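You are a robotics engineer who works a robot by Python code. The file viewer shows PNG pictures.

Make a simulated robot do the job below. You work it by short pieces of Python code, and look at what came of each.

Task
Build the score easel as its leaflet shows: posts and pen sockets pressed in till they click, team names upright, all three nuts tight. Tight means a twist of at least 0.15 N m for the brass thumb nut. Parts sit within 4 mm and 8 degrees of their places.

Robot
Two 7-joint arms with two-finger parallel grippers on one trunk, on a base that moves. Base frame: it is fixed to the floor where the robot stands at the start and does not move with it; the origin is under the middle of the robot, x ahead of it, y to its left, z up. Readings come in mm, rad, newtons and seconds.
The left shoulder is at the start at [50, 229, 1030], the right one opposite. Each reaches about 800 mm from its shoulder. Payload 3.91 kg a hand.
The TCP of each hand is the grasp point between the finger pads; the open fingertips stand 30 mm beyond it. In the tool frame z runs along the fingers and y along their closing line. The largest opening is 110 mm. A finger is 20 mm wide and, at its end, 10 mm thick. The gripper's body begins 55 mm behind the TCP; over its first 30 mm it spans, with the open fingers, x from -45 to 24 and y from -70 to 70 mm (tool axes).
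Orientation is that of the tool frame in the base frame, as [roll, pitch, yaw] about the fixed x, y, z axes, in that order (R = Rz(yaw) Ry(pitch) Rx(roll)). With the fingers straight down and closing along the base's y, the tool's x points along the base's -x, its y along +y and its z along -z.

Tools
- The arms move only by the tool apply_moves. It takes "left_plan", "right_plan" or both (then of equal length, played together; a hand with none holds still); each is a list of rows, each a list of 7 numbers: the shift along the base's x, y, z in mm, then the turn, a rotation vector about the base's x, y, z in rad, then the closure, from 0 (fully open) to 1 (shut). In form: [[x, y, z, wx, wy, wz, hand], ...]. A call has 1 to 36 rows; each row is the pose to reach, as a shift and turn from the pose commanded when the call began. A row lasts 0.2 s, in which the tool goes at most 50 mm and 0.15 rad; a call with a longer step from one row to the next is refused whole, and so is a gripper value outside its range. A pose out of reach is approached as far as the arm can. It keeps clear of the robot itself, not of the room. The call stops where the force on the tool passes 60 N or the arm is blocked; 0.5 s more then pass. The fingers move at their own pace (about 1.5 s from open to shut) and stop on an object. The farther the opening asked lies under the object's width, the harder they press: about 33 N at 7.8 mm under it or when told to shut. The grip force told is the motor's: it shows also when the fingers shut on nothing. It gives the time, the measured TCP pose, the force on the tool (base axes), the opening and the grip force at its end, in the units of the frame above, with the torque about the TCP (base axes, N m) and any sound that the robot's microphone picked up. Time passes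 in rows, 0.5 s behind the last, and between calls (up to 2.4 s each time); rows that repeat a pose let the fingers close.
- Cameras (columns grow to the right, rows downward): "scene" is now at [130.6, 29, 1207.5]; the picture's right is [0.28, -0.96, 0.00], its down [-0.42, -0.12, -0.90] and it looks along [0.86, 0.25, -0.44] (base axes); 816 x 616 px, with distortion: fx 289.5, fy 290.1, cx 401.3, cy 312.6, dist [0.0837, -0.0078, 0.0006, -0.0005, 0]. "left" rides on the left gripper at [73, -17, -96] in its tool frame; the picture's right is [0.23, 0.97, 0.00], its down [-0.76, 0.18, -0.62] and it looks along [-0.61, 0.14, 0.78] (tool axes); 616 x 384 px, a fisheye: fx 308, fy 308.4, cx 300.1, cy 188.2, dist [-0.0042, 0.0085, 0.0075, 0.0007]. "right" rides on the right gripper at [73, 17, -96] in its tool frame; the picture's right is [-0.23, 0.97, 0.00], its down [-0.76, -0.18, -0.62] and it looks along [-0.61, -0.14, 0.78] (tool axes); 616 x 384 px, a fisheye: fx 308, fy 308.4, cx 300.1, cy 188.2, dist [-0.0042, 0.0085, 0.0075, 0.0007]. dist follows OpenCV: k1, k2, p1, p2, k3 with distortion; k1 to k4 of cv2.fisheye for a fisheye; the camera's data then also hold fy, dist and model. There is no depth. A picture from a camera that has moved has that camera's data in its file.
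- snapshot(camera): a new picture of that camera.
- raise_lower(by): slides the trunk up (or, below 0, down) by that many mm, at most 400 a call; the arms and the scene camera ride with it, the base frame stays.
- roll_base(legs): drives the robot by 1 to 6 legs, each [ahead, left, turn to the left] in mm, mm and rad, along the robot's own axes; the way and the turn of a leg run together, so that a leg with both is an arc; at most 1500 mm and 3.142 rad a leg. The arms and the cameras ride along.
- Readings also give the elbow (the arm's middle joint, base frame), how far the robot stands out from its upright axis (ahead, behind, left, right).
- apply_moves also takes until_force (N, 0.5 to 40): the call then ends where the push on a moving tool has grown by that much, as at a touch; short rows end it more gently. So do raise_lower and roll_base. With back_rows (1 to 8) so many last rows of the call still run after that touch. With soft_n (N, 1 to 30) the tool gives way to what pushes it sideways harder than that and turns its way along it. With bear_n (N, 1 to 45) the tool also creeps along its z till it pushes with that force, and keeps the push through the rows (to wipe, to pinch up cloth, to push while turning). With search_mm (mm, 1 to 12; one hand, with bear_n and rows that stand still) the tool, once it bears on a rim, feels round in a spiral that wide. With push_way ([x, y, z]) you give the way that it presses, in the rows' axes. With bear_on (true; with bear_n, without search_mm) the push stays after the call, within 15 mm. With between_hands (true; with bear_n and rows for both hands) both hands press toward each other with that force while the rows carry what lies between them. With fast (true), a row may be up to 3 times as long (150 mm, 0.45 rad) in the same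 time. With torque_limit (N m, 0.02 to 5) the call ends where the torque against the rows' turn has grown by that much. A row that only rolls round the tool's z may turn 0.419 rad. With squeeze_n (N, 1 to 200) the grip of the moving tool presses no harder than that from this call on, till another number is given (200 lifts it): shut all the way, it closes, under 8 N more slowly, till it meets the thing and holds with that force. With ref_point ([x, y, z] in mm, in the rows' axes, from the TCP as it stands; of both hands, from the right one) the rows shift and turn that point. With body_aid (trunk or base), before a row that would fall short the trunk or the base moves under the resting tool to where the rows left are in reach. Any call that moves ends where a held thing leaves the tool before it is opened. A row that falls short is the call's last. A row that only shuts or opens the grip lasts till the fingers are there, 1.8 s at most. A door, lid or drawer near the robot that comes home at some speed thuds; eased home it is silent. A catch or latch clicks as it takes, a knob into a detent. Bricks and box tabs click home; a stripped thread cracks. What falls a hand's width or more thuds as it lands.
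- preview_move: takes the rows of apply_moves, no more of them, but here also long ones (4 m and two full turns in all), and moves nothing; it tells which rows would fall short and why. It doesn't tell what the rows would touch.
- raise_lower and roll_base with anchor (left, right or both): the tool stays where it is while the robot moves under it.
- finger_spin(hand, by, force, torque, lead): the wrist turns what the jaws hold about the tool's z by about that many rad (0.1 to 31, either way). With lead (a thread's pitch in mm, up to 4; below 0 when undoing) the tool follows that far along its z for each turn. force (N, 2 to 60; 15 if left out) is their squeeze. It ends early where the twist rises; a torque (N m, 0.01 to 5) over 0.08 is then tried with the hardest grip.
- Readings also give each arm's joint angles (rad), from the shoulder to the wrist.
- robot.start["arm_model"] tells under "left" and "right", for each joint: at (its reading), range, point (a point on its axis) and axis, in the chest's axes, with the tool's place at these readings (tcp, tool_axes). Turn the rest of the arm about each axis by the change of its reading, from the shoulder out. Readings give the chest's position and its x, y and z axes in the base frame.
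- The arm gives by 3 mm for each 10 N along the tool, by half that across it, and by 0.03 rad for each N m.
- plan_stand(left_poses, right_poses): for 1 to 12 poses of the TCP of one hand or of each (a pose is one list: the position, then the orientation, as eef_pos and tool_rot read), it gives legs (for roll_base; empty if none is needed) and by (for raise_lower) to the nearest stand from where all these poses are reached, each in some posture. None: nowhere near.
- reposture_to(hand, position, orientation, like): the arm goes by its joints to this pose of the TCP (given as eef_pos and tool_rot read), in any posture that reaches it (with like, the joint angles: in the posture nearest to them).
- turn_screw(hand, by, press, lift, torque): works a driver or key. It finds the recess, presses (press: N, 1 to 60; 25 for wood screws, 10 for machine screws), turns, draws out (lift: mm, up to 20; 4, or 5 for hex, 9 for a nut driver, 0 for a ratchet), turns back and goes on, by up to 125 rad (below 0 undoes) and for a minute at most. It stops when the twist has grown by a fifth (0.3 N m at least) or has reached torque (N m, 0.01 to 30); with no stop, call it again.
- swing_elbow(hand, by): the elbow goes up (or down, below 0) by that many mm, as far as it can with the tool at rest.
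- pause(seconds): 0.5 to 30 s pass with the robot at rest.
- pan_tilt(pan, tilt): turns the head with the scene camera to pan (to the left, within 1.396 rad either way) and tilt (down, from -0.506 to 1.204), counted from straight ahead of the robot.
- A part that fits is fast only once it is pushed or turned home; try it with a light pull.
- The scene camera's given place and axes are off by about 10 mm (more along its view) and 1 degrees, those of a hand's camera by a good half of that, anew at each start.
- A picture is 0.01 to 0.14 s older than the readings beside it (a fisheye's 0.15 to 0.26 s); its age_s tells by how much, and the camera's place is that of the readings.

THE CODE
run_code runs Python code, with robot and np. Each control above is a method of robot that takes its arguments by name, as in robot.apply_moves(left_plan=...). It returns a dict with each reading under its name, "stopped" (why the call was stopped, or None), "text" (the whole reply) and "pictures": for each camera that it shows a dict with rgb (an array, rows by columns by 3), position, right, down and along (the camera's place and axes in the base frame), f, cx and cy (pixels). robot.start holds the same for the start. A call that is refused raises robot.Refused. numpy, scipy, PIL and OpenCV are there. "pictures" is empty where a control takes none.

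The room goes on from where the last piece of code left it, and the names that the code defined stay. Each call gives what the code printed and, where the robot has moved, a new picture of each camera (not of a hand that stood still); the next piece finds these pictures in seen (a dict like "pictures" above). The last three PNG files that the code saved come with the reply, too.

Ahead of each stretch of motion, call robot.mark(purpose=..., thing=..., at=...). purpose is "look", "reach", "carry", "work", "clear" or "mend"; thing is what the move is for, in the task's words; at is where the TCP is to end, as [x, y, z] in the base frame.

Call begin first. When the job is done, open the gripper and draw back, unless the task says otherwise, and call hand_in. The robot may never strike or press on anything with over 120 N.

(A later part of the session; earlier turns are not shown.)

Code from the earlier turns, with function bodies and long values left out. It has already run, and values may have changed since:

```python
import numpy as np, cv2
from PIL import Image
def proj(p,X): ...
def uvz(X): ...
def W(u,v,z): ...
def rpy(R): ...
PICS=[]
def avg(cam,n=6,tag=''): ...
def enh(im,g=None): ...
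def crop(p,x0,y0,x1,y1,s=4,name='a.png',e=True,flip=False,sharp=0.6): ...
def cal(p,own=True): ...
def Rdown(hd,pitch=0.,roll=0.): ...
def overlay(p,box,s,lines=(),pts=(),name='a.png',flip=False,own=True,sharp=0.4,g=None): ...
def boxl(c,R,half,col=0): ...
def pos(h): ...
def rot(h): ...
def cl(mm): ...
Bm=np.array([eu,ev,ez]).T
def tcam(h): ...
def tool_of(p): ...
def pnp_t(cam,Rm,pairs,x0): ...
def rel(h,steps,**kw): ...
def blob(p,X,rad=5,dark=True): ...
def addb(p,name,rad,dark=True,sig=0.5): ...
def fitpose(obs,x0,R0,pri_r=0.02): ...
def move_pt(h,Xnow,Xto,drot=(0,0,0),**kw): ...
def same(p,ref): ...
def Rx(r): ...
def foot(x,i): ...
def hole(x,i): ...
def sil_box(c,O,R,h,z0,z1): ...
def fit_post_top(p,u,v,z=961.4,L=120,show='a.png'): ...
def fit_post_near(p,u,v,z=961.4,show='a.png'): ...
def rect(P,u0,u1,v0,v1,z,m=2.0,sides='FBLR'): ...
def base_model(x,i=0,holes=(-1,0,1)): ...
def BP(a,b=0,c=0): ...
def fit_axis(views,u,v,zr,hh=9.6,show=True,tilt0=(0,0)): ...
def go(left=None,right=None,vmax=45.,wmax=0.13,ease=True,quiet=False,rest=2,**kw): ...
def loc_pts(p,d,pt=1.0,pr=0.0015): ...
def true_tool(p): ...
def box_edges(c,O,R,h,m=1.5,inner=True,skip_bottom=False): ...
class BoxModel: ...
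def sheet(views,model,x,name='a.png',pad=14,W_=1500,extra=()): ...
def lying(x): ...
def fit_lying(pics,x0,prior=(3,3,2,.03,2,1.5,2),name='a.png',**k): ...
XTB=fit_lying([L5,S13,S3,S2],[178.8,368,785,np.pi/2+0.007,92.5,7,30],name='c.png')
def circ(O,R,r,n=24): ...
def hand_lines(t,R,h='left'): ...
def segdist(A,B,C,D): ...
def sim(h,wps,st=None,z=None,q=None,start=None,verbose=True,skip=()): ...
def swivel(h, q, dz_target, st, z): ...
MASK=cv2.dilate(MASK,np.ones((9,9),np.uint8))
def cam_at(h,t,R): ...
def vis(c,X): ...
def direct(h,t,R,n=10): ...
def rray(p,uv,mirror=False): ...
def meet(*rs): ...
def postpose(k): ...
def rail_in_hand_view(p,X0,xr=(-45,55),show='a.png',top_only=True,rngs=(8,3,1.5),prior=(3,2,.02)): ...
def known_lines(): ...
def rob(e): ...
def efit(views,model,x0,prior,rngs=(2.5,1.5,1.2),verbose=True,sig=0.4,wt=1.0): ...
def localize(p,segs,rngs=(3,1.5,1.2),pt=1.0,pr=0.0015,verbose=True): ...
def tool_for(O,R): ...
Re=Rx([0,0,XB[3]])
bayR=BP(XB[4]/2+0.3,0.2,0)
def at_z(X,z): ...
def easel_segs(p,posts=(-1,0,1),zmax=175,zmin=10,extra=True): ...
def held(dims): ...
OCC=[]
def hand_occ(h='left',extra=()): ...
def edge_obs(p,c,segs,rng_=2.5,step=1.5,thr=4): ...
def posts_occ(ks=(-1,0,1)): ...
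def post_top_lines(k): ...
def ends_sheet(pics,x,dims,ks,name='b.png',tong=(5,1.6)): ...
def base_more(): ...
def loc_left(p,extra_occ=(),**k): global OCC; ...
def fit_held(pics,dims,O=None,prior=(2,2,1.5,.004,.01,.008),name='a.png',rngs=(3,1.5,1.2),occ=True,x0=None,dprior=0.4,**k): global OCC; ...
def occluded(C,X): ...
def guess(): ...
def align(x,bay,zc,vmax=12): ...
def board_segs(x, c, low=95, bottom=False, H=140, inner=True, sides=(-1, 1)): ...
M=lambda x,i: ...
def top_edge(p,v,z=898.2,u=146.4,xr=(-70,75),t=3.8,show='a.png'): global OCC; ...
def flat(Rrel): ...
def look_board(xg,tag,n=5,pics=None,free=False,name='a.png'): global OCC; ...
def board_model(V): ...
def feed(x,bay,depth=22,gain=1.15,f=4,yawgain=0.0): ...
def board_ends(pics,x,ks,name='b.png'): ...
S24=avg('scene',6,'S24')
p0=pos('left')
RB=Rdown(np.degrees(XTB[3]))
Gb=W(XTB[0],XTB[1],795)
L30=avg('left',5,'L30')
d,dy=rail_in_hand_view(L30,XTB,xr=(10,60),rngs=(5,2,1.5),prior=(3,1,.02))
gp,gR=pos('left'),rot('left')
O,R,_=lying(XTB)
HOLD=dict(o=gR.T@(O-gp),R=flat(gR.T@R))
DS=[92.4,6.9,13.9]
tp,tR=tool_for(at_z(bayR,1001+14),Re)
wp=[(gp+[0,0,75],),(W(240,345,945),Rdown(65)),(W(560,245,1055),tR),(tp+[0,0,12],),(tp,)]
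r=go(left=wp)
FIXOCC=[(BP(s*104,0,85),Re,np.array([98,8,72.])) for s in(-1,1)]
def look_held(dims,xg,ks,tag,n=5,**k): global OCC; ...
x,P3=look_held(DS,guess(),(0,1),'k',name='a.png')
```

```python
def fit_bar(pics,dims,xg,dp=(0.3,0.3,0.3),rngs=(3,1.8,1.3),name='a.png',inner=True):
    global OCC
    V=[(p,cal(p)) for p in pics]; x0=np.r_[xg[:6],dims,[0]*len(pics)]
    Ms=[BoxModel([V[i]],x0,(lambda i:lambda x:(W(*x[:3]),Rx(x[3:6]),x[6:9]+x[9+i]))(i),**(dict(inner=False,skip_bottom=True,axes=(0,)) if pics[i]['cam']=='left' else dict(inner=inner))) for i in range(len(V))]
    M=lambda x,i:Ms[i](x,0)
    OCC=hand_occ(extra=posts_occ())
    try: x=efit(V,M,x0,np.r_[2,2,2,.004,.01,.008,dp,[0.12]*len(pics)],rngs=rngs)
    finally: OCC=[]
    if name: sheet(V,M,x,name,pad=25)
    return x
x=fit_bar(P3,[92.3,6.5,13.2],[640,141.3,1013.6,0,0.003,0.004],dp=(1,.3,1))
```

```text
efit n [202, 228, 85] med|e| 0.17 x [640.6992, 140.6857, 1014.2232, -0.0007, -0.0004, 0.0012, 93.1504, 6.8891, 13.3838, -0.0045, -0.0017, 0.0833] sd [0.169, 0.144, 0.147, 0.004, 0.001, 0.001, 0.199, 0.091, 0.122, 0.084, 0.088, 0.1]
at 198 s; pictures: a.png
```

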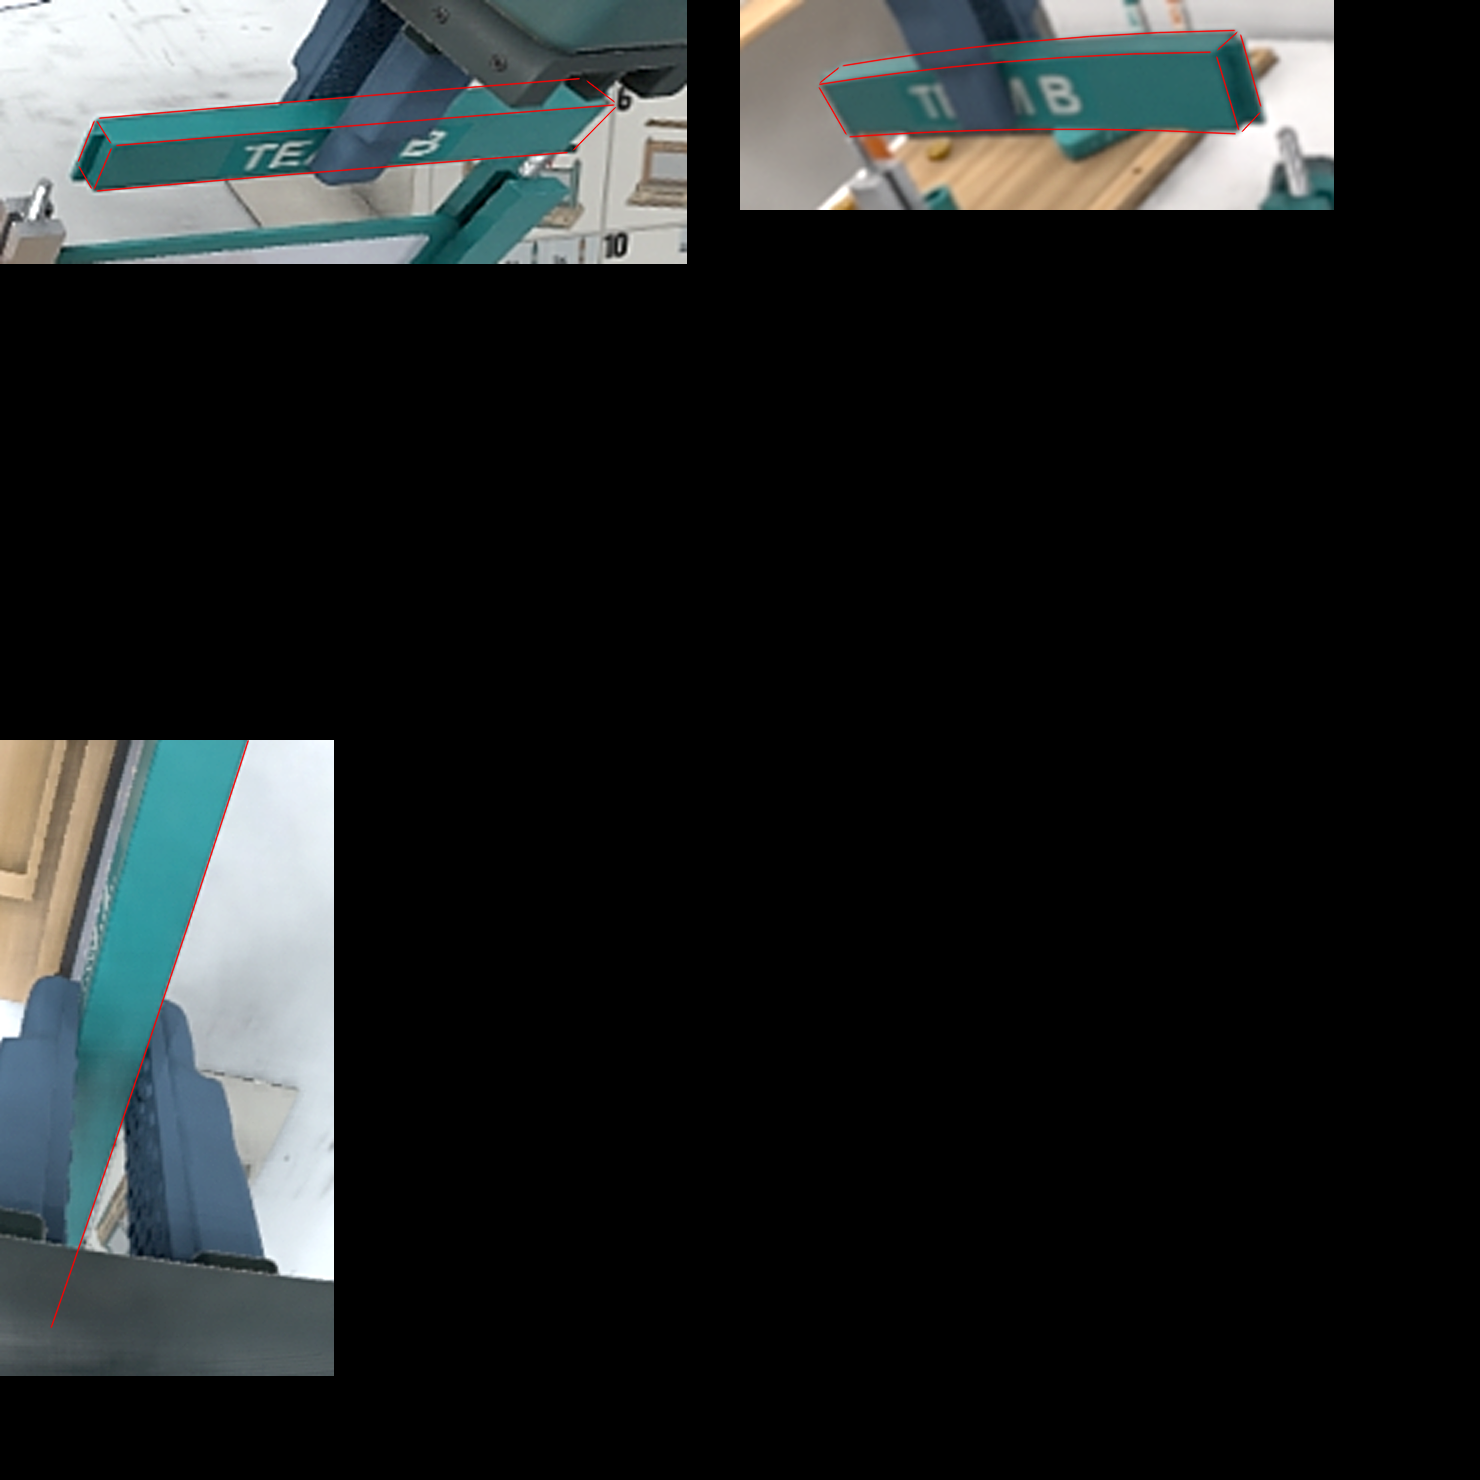

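```python
import time
robot.mark(purpose='carry',thing='TEAM B name strip',at=[float(a) for a in at_z(bayR,1014)])
r=align(x,bayR,991.5)
xg=guess(); print(xg)
x,P3=look_held(DS,xg,(0,1),'b2')
x=fit_bar(P3,[93.0,6.9,13.5],xg)
ends_sheet(P3[:2],x,x[6:9],(0,1))
print(uvz(bayR))
```

```text
t 199.5 stopped: None
  left uvz [ 639.03  148.14 1015.3 ] z [-0.003, -0.002, -1.0] y [-0.005, 1.0, -0.002] Fuvz [-0.39  0.31 -0.3 ] T [0.03 0.02 0.  ] open 12.8 gf 32.7 
    q [1.881, -0.075, -1.726, 1.319, 1.918, -1.484, 0.25] elbow [ 342.  201. 1224.] chest 1133.7
  >> left joints allow a turn about the tool's z of: [3.142, -3.142]
  >> stops so far: 1
[638.77 144.91 991.71  -0.     0.     0.  ]
dd [[-0.35, 0.26, -0.17, -0.02, 0.03, 0.07], [-0.37, 1.54, -1.25, -0.06, -0.11, 0.04], [0.1, -1.29, -0.16, 0.05, 0.01, 0.02]]
guess [638.765, 144.9053, 991.7124, -0.0008, 0.0005, 0.0024]
efit n [129, 134, 151] med|e| 0.15 x [635.4792, 144.8009, 992.8409, 0.0011, 0.0048, 0.0034, -0.3856, -0.2651, 0.7201] sd [0.264, 0.078, 0.116, 0.004, 0.002, 0.001, 0.065, 0.056, 0.021]
efit n [183, 222, 87] med|e| 0.15 x [638.4374, 146.0033, 991.725, -0.0012, 0.0011, 0.0014, 93.2475, 6.9428, 13.2534, -0.0249, 0.0505, -0.0186] sd [0.193, 0.145, 0.152, 0.004, 0.002, 0.001, 0.18, 0.094, 0.117, 0.08, 0.084, 0.1]
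[638.05 144.11 789.4 ]
at 200 s; pictures: scene, left, a.png, b.png
```

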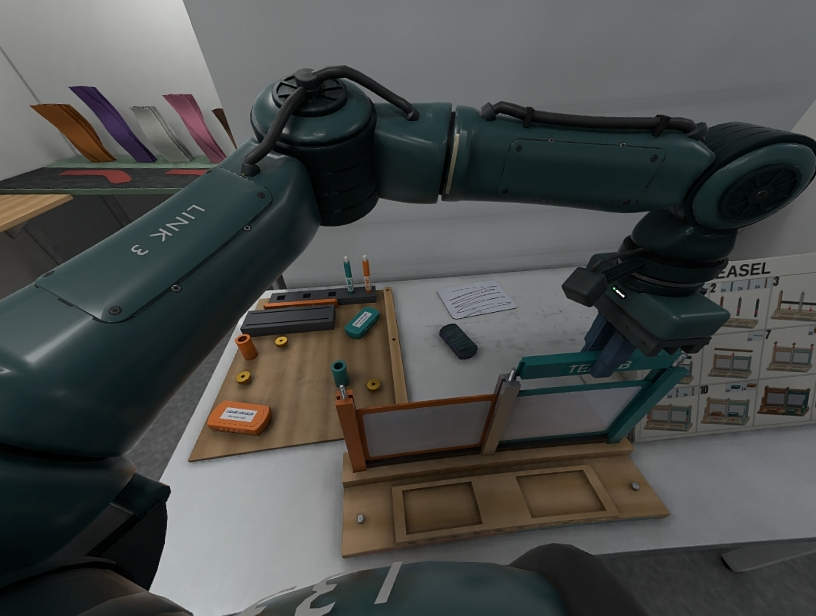

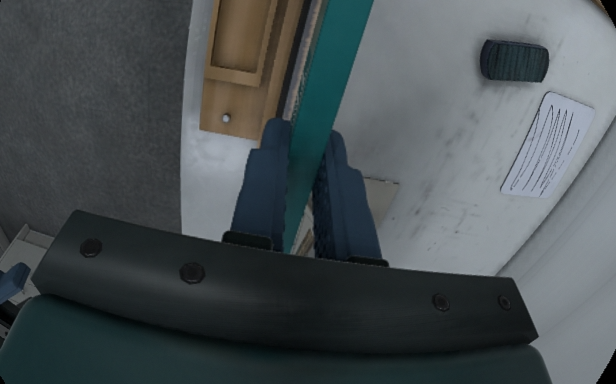

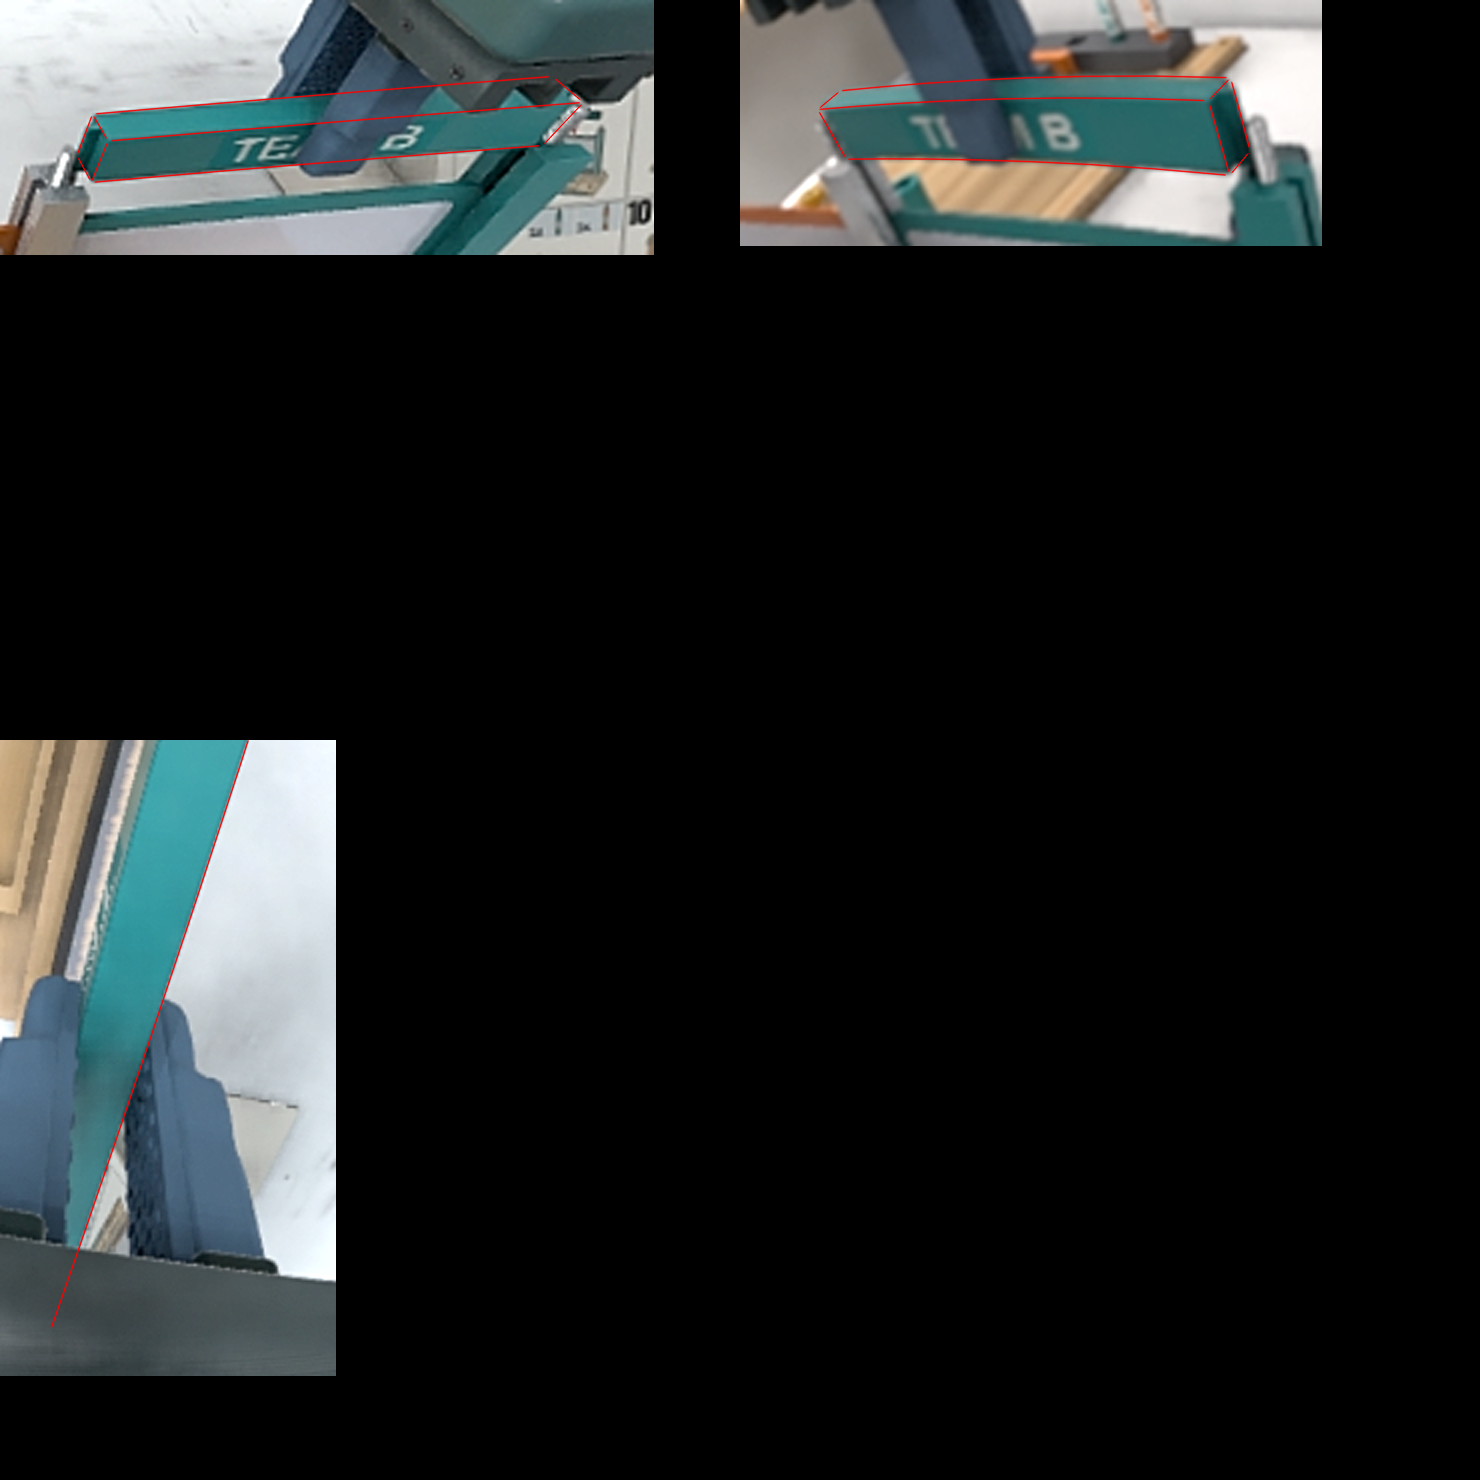

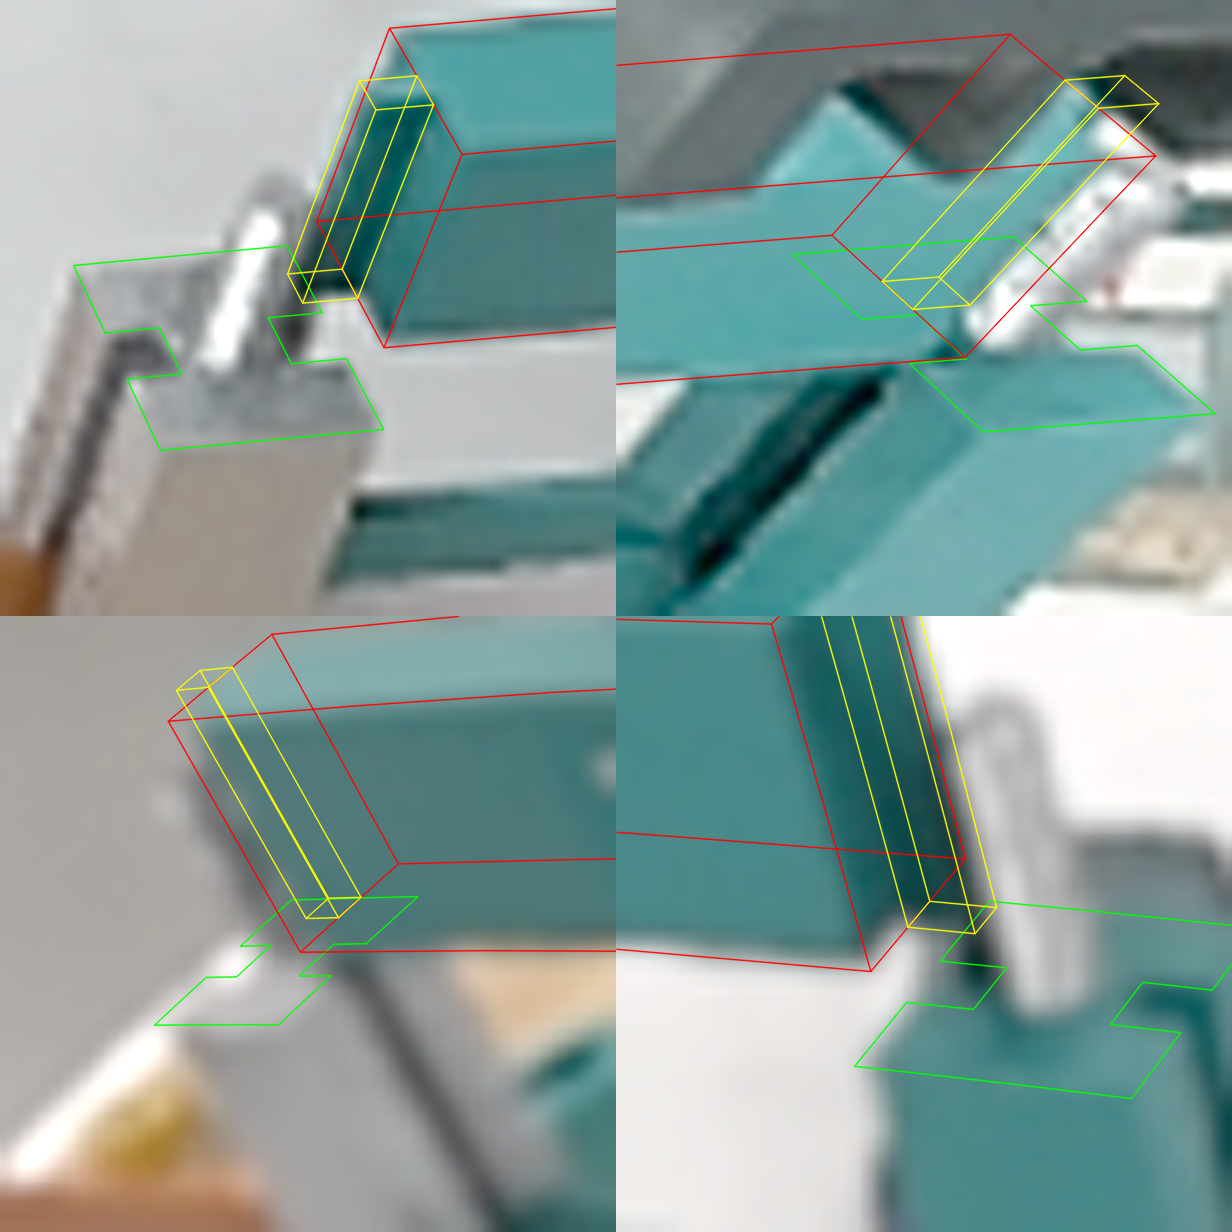

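```python
robot.mark(purpose='carry',thing='TEAM B name strip',at=[float(a) for a in at_z(bayR,982)])
r=feed(x,bayR,depth=22,gain=1.0,f=3.5)
print(guess())
```

```text
corr [-0.39 -1.89] (0, 0, np.float64(0.0))
t 202.0 stopped: None
  left uvz [637.27 144.67 992.8 ] z [-0.003, -0.001, -1.0] y [-0.005, 1.0, -0.001] Fuvz [ 0.37 -0.21 -0.6 ] T [-0.    0.01  0.02] open 12.8 gf 33.1 
    q [1.847, -0.075, -1.747, 1.346, 1.887, -1.45, 0.272] elbow [ 345.  204. 1214.] chest 1133.7
  >> left joints allow a turn about the tool's z of: [3.316, -2.967]
  >> stops so far: 1
[638.26 142.87 969.64  -0.     0.     0.  ]
at 202 s; pictures: scene, left
```

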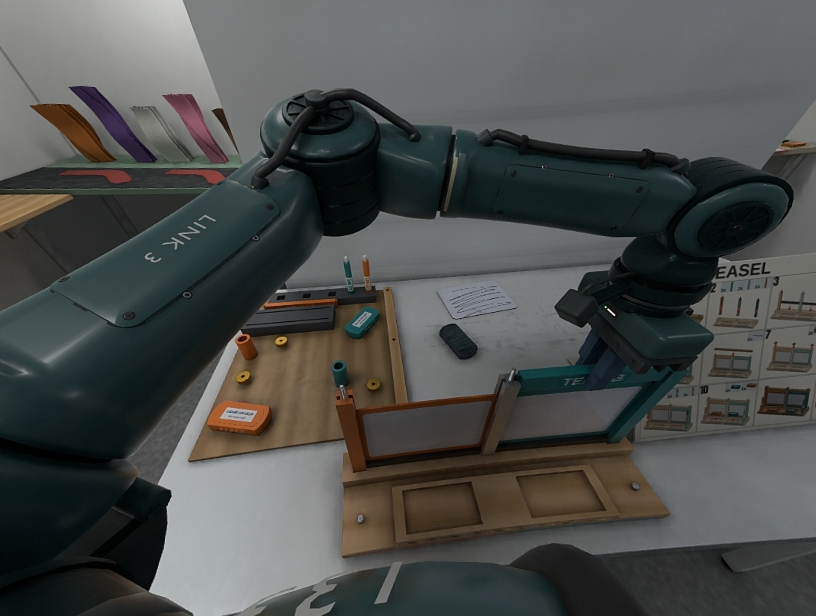

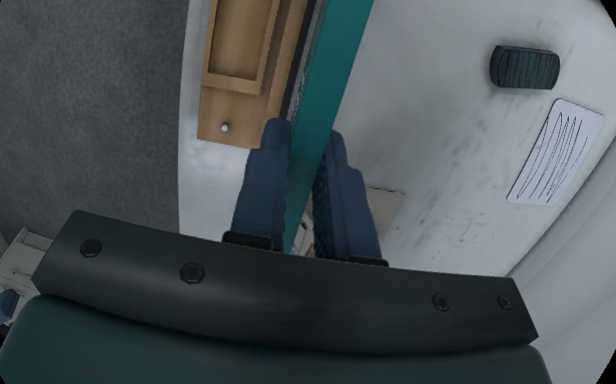

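```python
r=rel('left',[((0,0,-z),) for z in (4,7,9,10.5,12,13.5,15,16.5)],until_force=4)
print(guess())
```

```text
t 203.8 stopped: stopped in row 7 (left hand): the force on the tool changed by as much as was asked; the commanded pose now lies on the row's line, as far along as the tool got
  left uvz [636.37 144.94 982.3 ] z [0.001, -0.003, -1.0] y [-0.009, 1.0, -0.003] Fuvz [ 1.24 -0.39  0.9 ] T [-0.02 -0.04 -0.04] open 12.8 gf 33.1 
    q [1.827, -0.07, -1.754, 1.358, 1.868, -1.433, 0.276] elbow [ 344.  207. 1208.] chest 1133.7
  >> left joints allow a turn about the tool's z of: [3.316, -2.967]
  >> stops so far: 1
  >> stopped in row 7 (left hand): the force on the tool changed by as much as was asked; the commanded pose now lies on the row's line, as far along as the tool got
[637.28 142.88 959.04  -0.    -0.     0.  ]
at 204 s; pictures: scene, left
```

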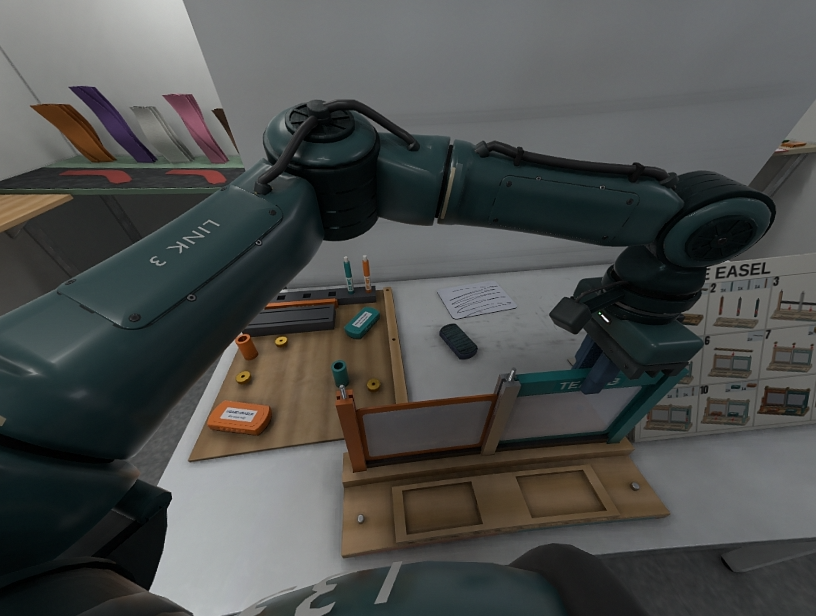

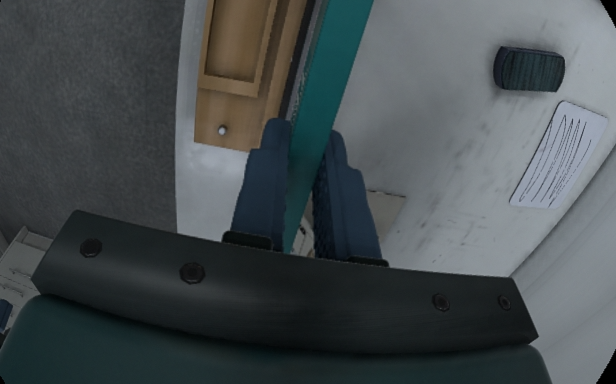

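```python
S=avg('scene',10,'Sa1')
OCC=hand_occ()+hand_occ('right')[:3]
localize(S,easel_segs(S,posts=(-1,0)))
OCC=[]
crop(S,225,245,400,350,8,'a.png')
crop(S,480,340,700,460,6,'b.png')
print([p['tag'] for p in PICS])
```

```text
loc Sa1 609 med 0.10 [-0.48  0.15 -0.18] [-0.04  0.03  0.06]
['start', 'start', 'start', 'S1', 'S2', 'drive1', 'drive1', 'drive1', 'S3', 'stand1', 'stand1', 'S3', 'Ra', 'La', 'S4', 'S5', 'L5', 'R5', 'L6', 'S6', 'L7', 'L8', 'L9', 'S7', 'S8', 'L10', 'R6', 'S9', 'R7', 'L11', 'S10', 'R8', 'L12', 'L13', 'S11', 'R9', 'S12', 'R10', 'L14', 'L15', 'S13', 'L16', 'L16', 'L17', 'S14', 'R11', 'L18', 'R12', 'L19', 'S15', 'L20', 'S16', 'L21', 'S17', 'R13', 'L22', 'S18', 'R14', 'L23', 'Sa', 'Ra', 'La', 'L24', 'S19', 'R15', 'Sb', 'Rb', 'Lb', 'Sc', 'Rc', 'Lc', 'Sd', 'Rd', 'Ld', 'L25', 'S20', 'R16', 'L26', 'S21', 'R17', 'L27', 'Sf', 'Rf', 'Lf', 'Sg', 'Rg', 'Lg', 'Sh', 'Rh', 'Lh', 'L28', 'S22', 'R18', 'L29', 'Si', 'Ri', 'Li', 'Sj', 'Rj', 'Lj', 'S24', 'L30', 'S25', 'R19', 'Sk', 'Rk', 'Lk', 'Sb2', 'Rb2', 'Lb2', 'Sa1']
at 204 s; pictures: a.png, b.png
```

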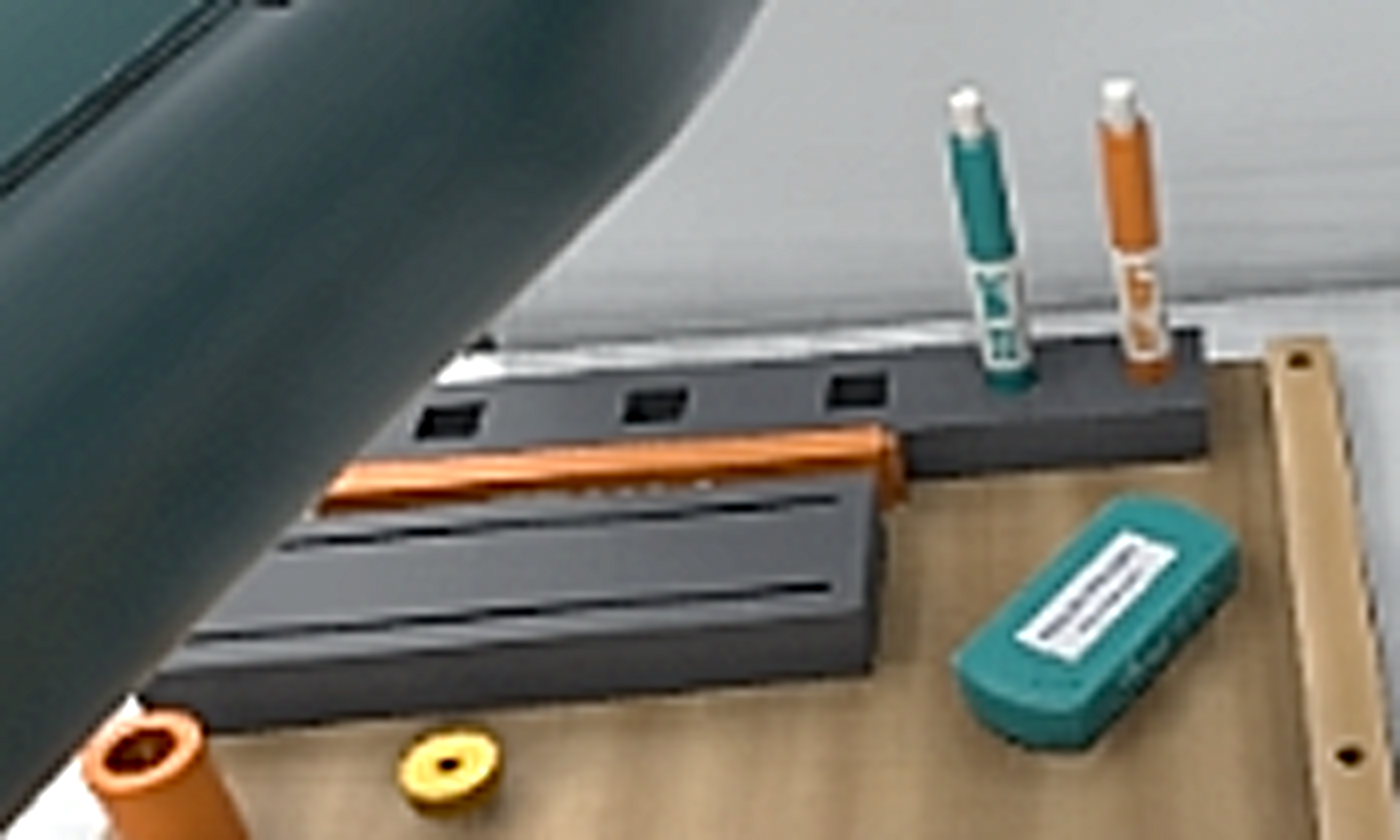

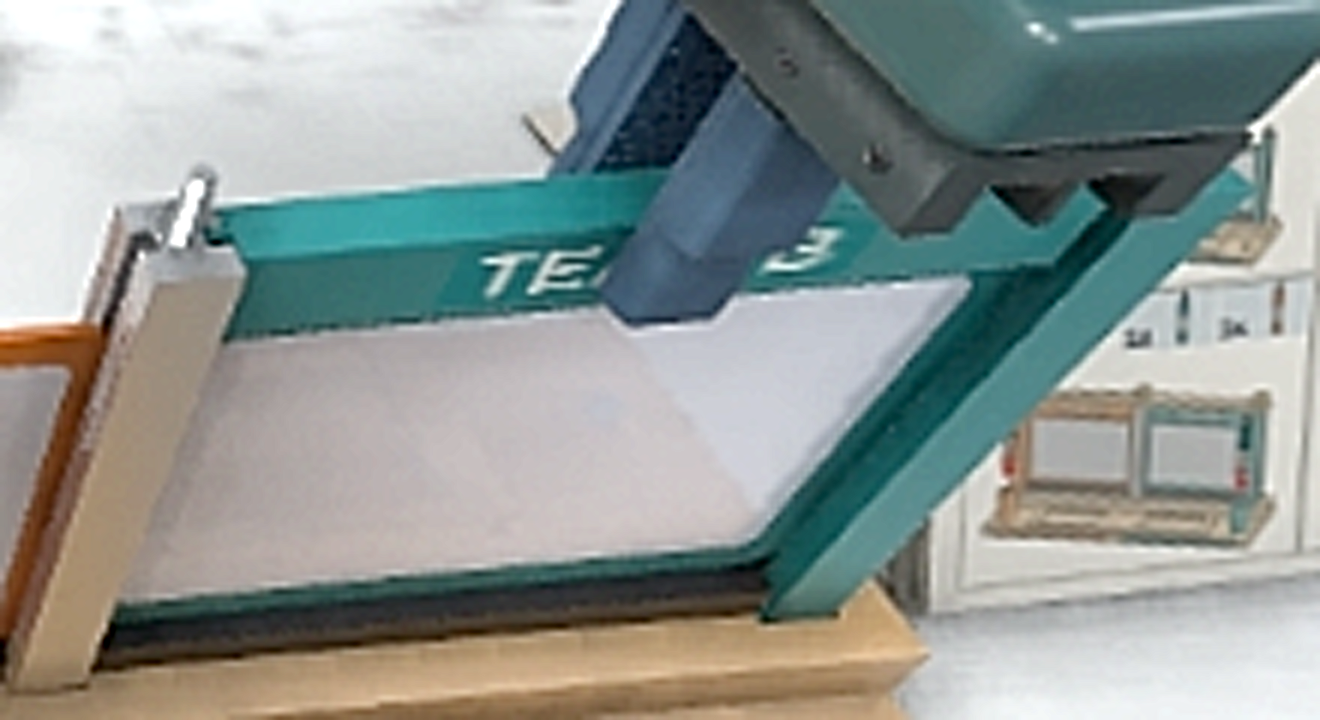

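```python
X=W(175,587,780); cand=[]
for i,p in enumerate(PICS):
    c=cal(p); d=X-c['position']
    if d@c['along']<=0: continue
    uv=proj(c,X); H,Wd=p['rgb'].shape[:2]
    if 10<uv[0]<Wd-10 and 10<uv[1]<H-10:
        if p['cam']!='scene' and MASK[int(uv[1]),int(uv[0])]: continue
        cand.append((np.linalg.norm(d),i)); 
cand.sort()
for d,i in cand[:24]: print(i,PICS[i]['tag'],round(d),uvz(PICS[i]['position']).round(),'dd' in PICS[i])
ims=[]
for d,i in cand[:12]:
    p=PICS[i]; uv=proj(cal(p),X).astype(int); H,Wd=p['rgb'].shape[:2]
    x0=int(np.clip(uv[0]-100,0,Wd-200)); y0=int(np.clip(uv[1]-75,0,H-150))
    im=cv2.resize(enh(p['rgb'][y0:y0+150,x0:x0+200]),None,fx=2.5,fy=2.5,interpolation=cv2.INTER_CUBIC); cv2.putText(im,f"{i} {p['tag']}",(5,20),0,0.7,(255,0,0),2); ims.append(im)
Image.fromarray(np.vstack([np.hstack(ims[k:k+3]) for k in range(0,12,3)])).save('a.png')
```

```text
93 L29 234 [ 74. 540. 990.] False
77 L26 247 [ 74. 495. 990.] False
90 L28 282 [  74.  538. 1044.] False
74 L25 318 [  76.  493. 1072.] False
16 L5 544 [ 143.  259. 1219.] True
48 L19 592 [ 181.  200. 1233.] True
46 L18 624 [ 342.   44. 1047.] True
19 S6 841 [ 350.  -72. 1277.] True
15 S5 842 [ 351.  -73. 1278.] True
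23 S7 842 [ 350.  -72. 1279.] False
78 S21 847 [ 382.  -67. 1283.] True
87 Sh 847 [ 382.  -67. 1283.] True
81 Sf 847 [ 382.  -67. 1283.] True
84 Sg 847 [ 382.  -67. 1283.] True
102 S25 847 [ 382.  -67. 1284.] False
94 Si 847 [ 382.  -67. 1284.] True
75 S20 847 [ 382.  -68. 1284.] False
91 S22 847 [ 382.  -67. 1284.] False
100 S24 847 [ 382.  -67. 1284.] False
97 Sj 847 [ 382.  -67. 1284.] True
110 Sa1 848 [ 382.  -67. 1286.] True
107 Sb2 849 [ 382.  -67. 1286.] True
104 Sk 849 [ 382.  -67. 1286.] True
36 S12 857 [ 402.  -75. 1284.] True
at 204 s; pictures: a.png
```

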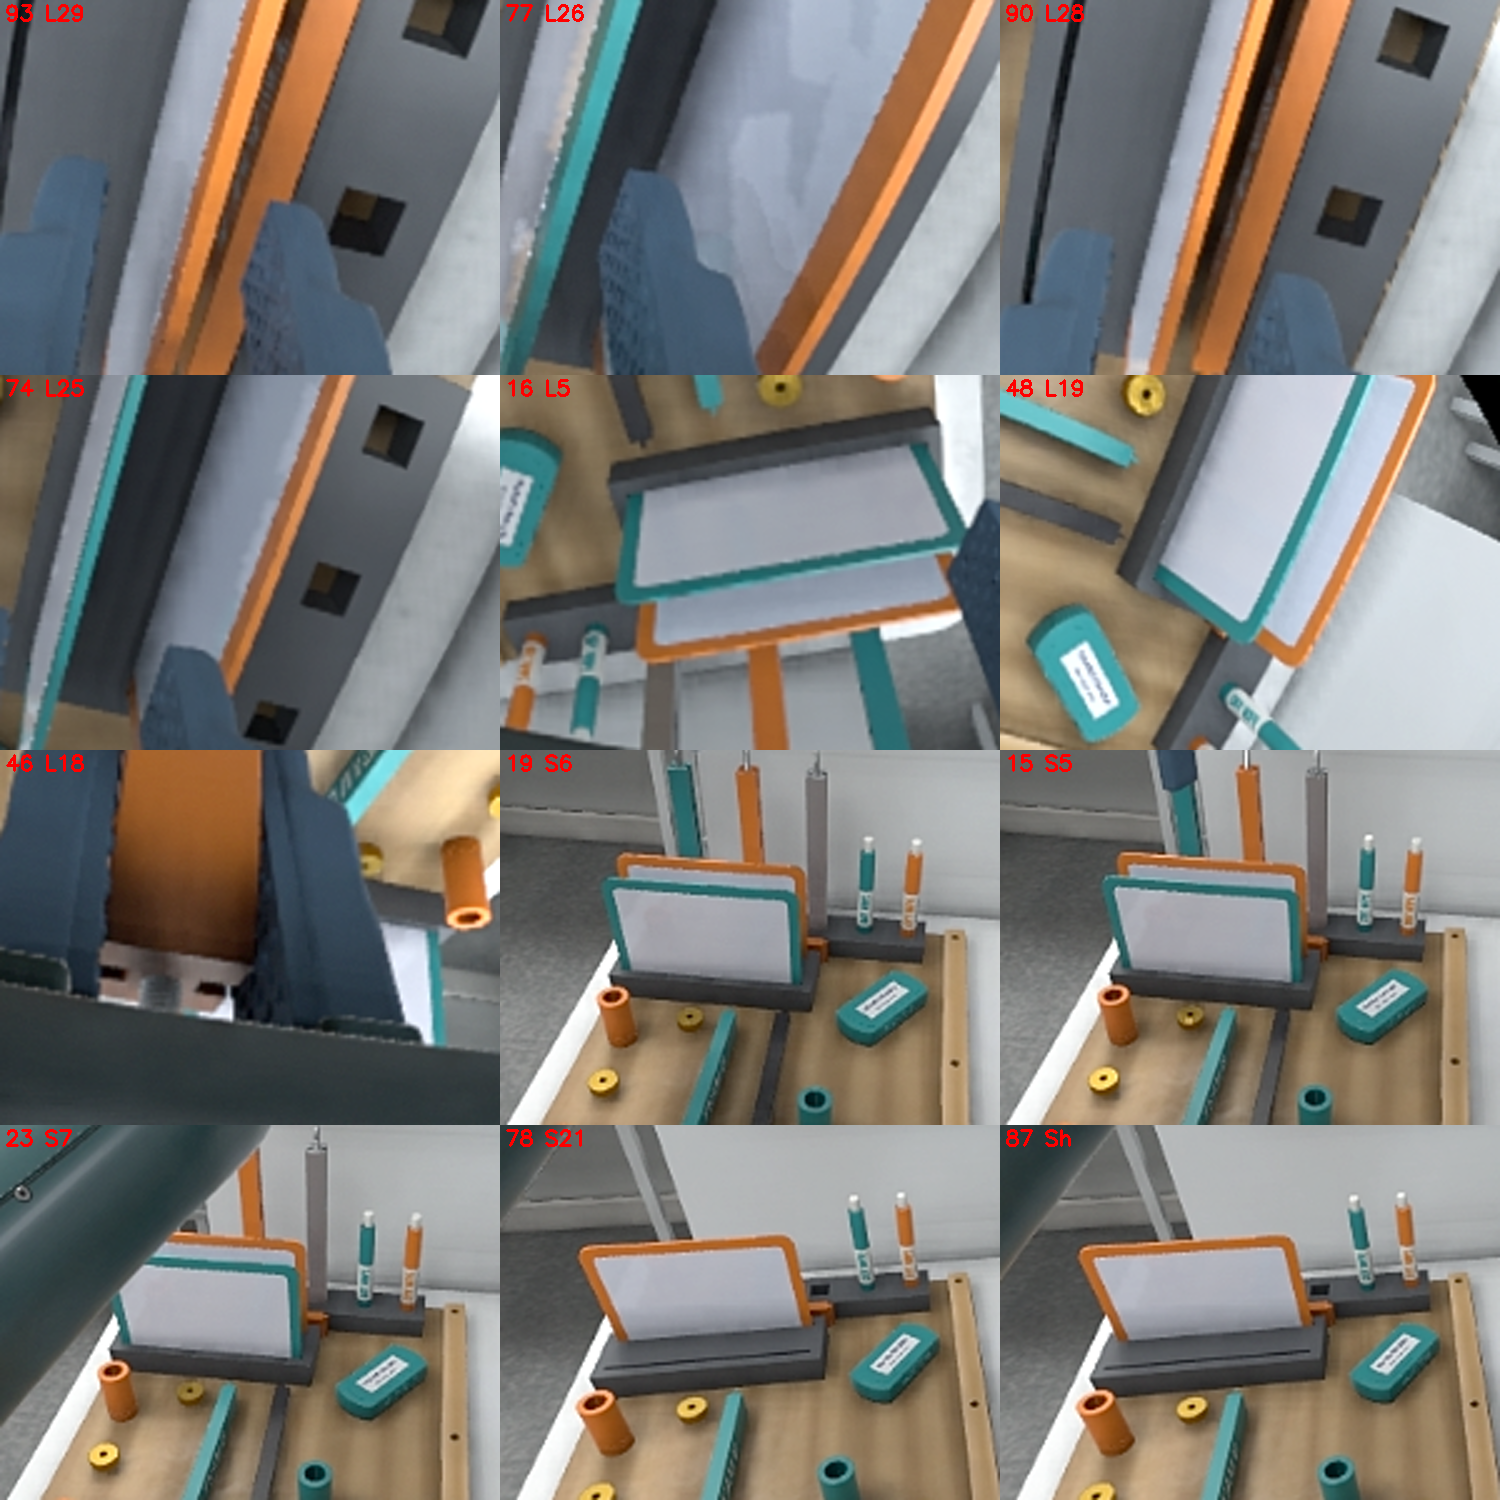

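```python
L28,L29,S24=PICS[90],PICS[93],PICS[100]
lines=boxl(*lying([175,587,783.5,0,93,6.9,27.8]))+boxl(*lying([147.5,531.5,780,0,107.5,35.5,24.3]),1)+boxl(*lying([210,625,778,0,165,22,22.3]),3)
overlay(L28,(200,0,480,260),5,lines,name='a.png')
crop(L28,200,0,480,260,5,'b.png')
crop(S24,235,270,365,345,11,'c.png')
```

```text
at 204 s; pictures: a.png, b.png, c.png
```

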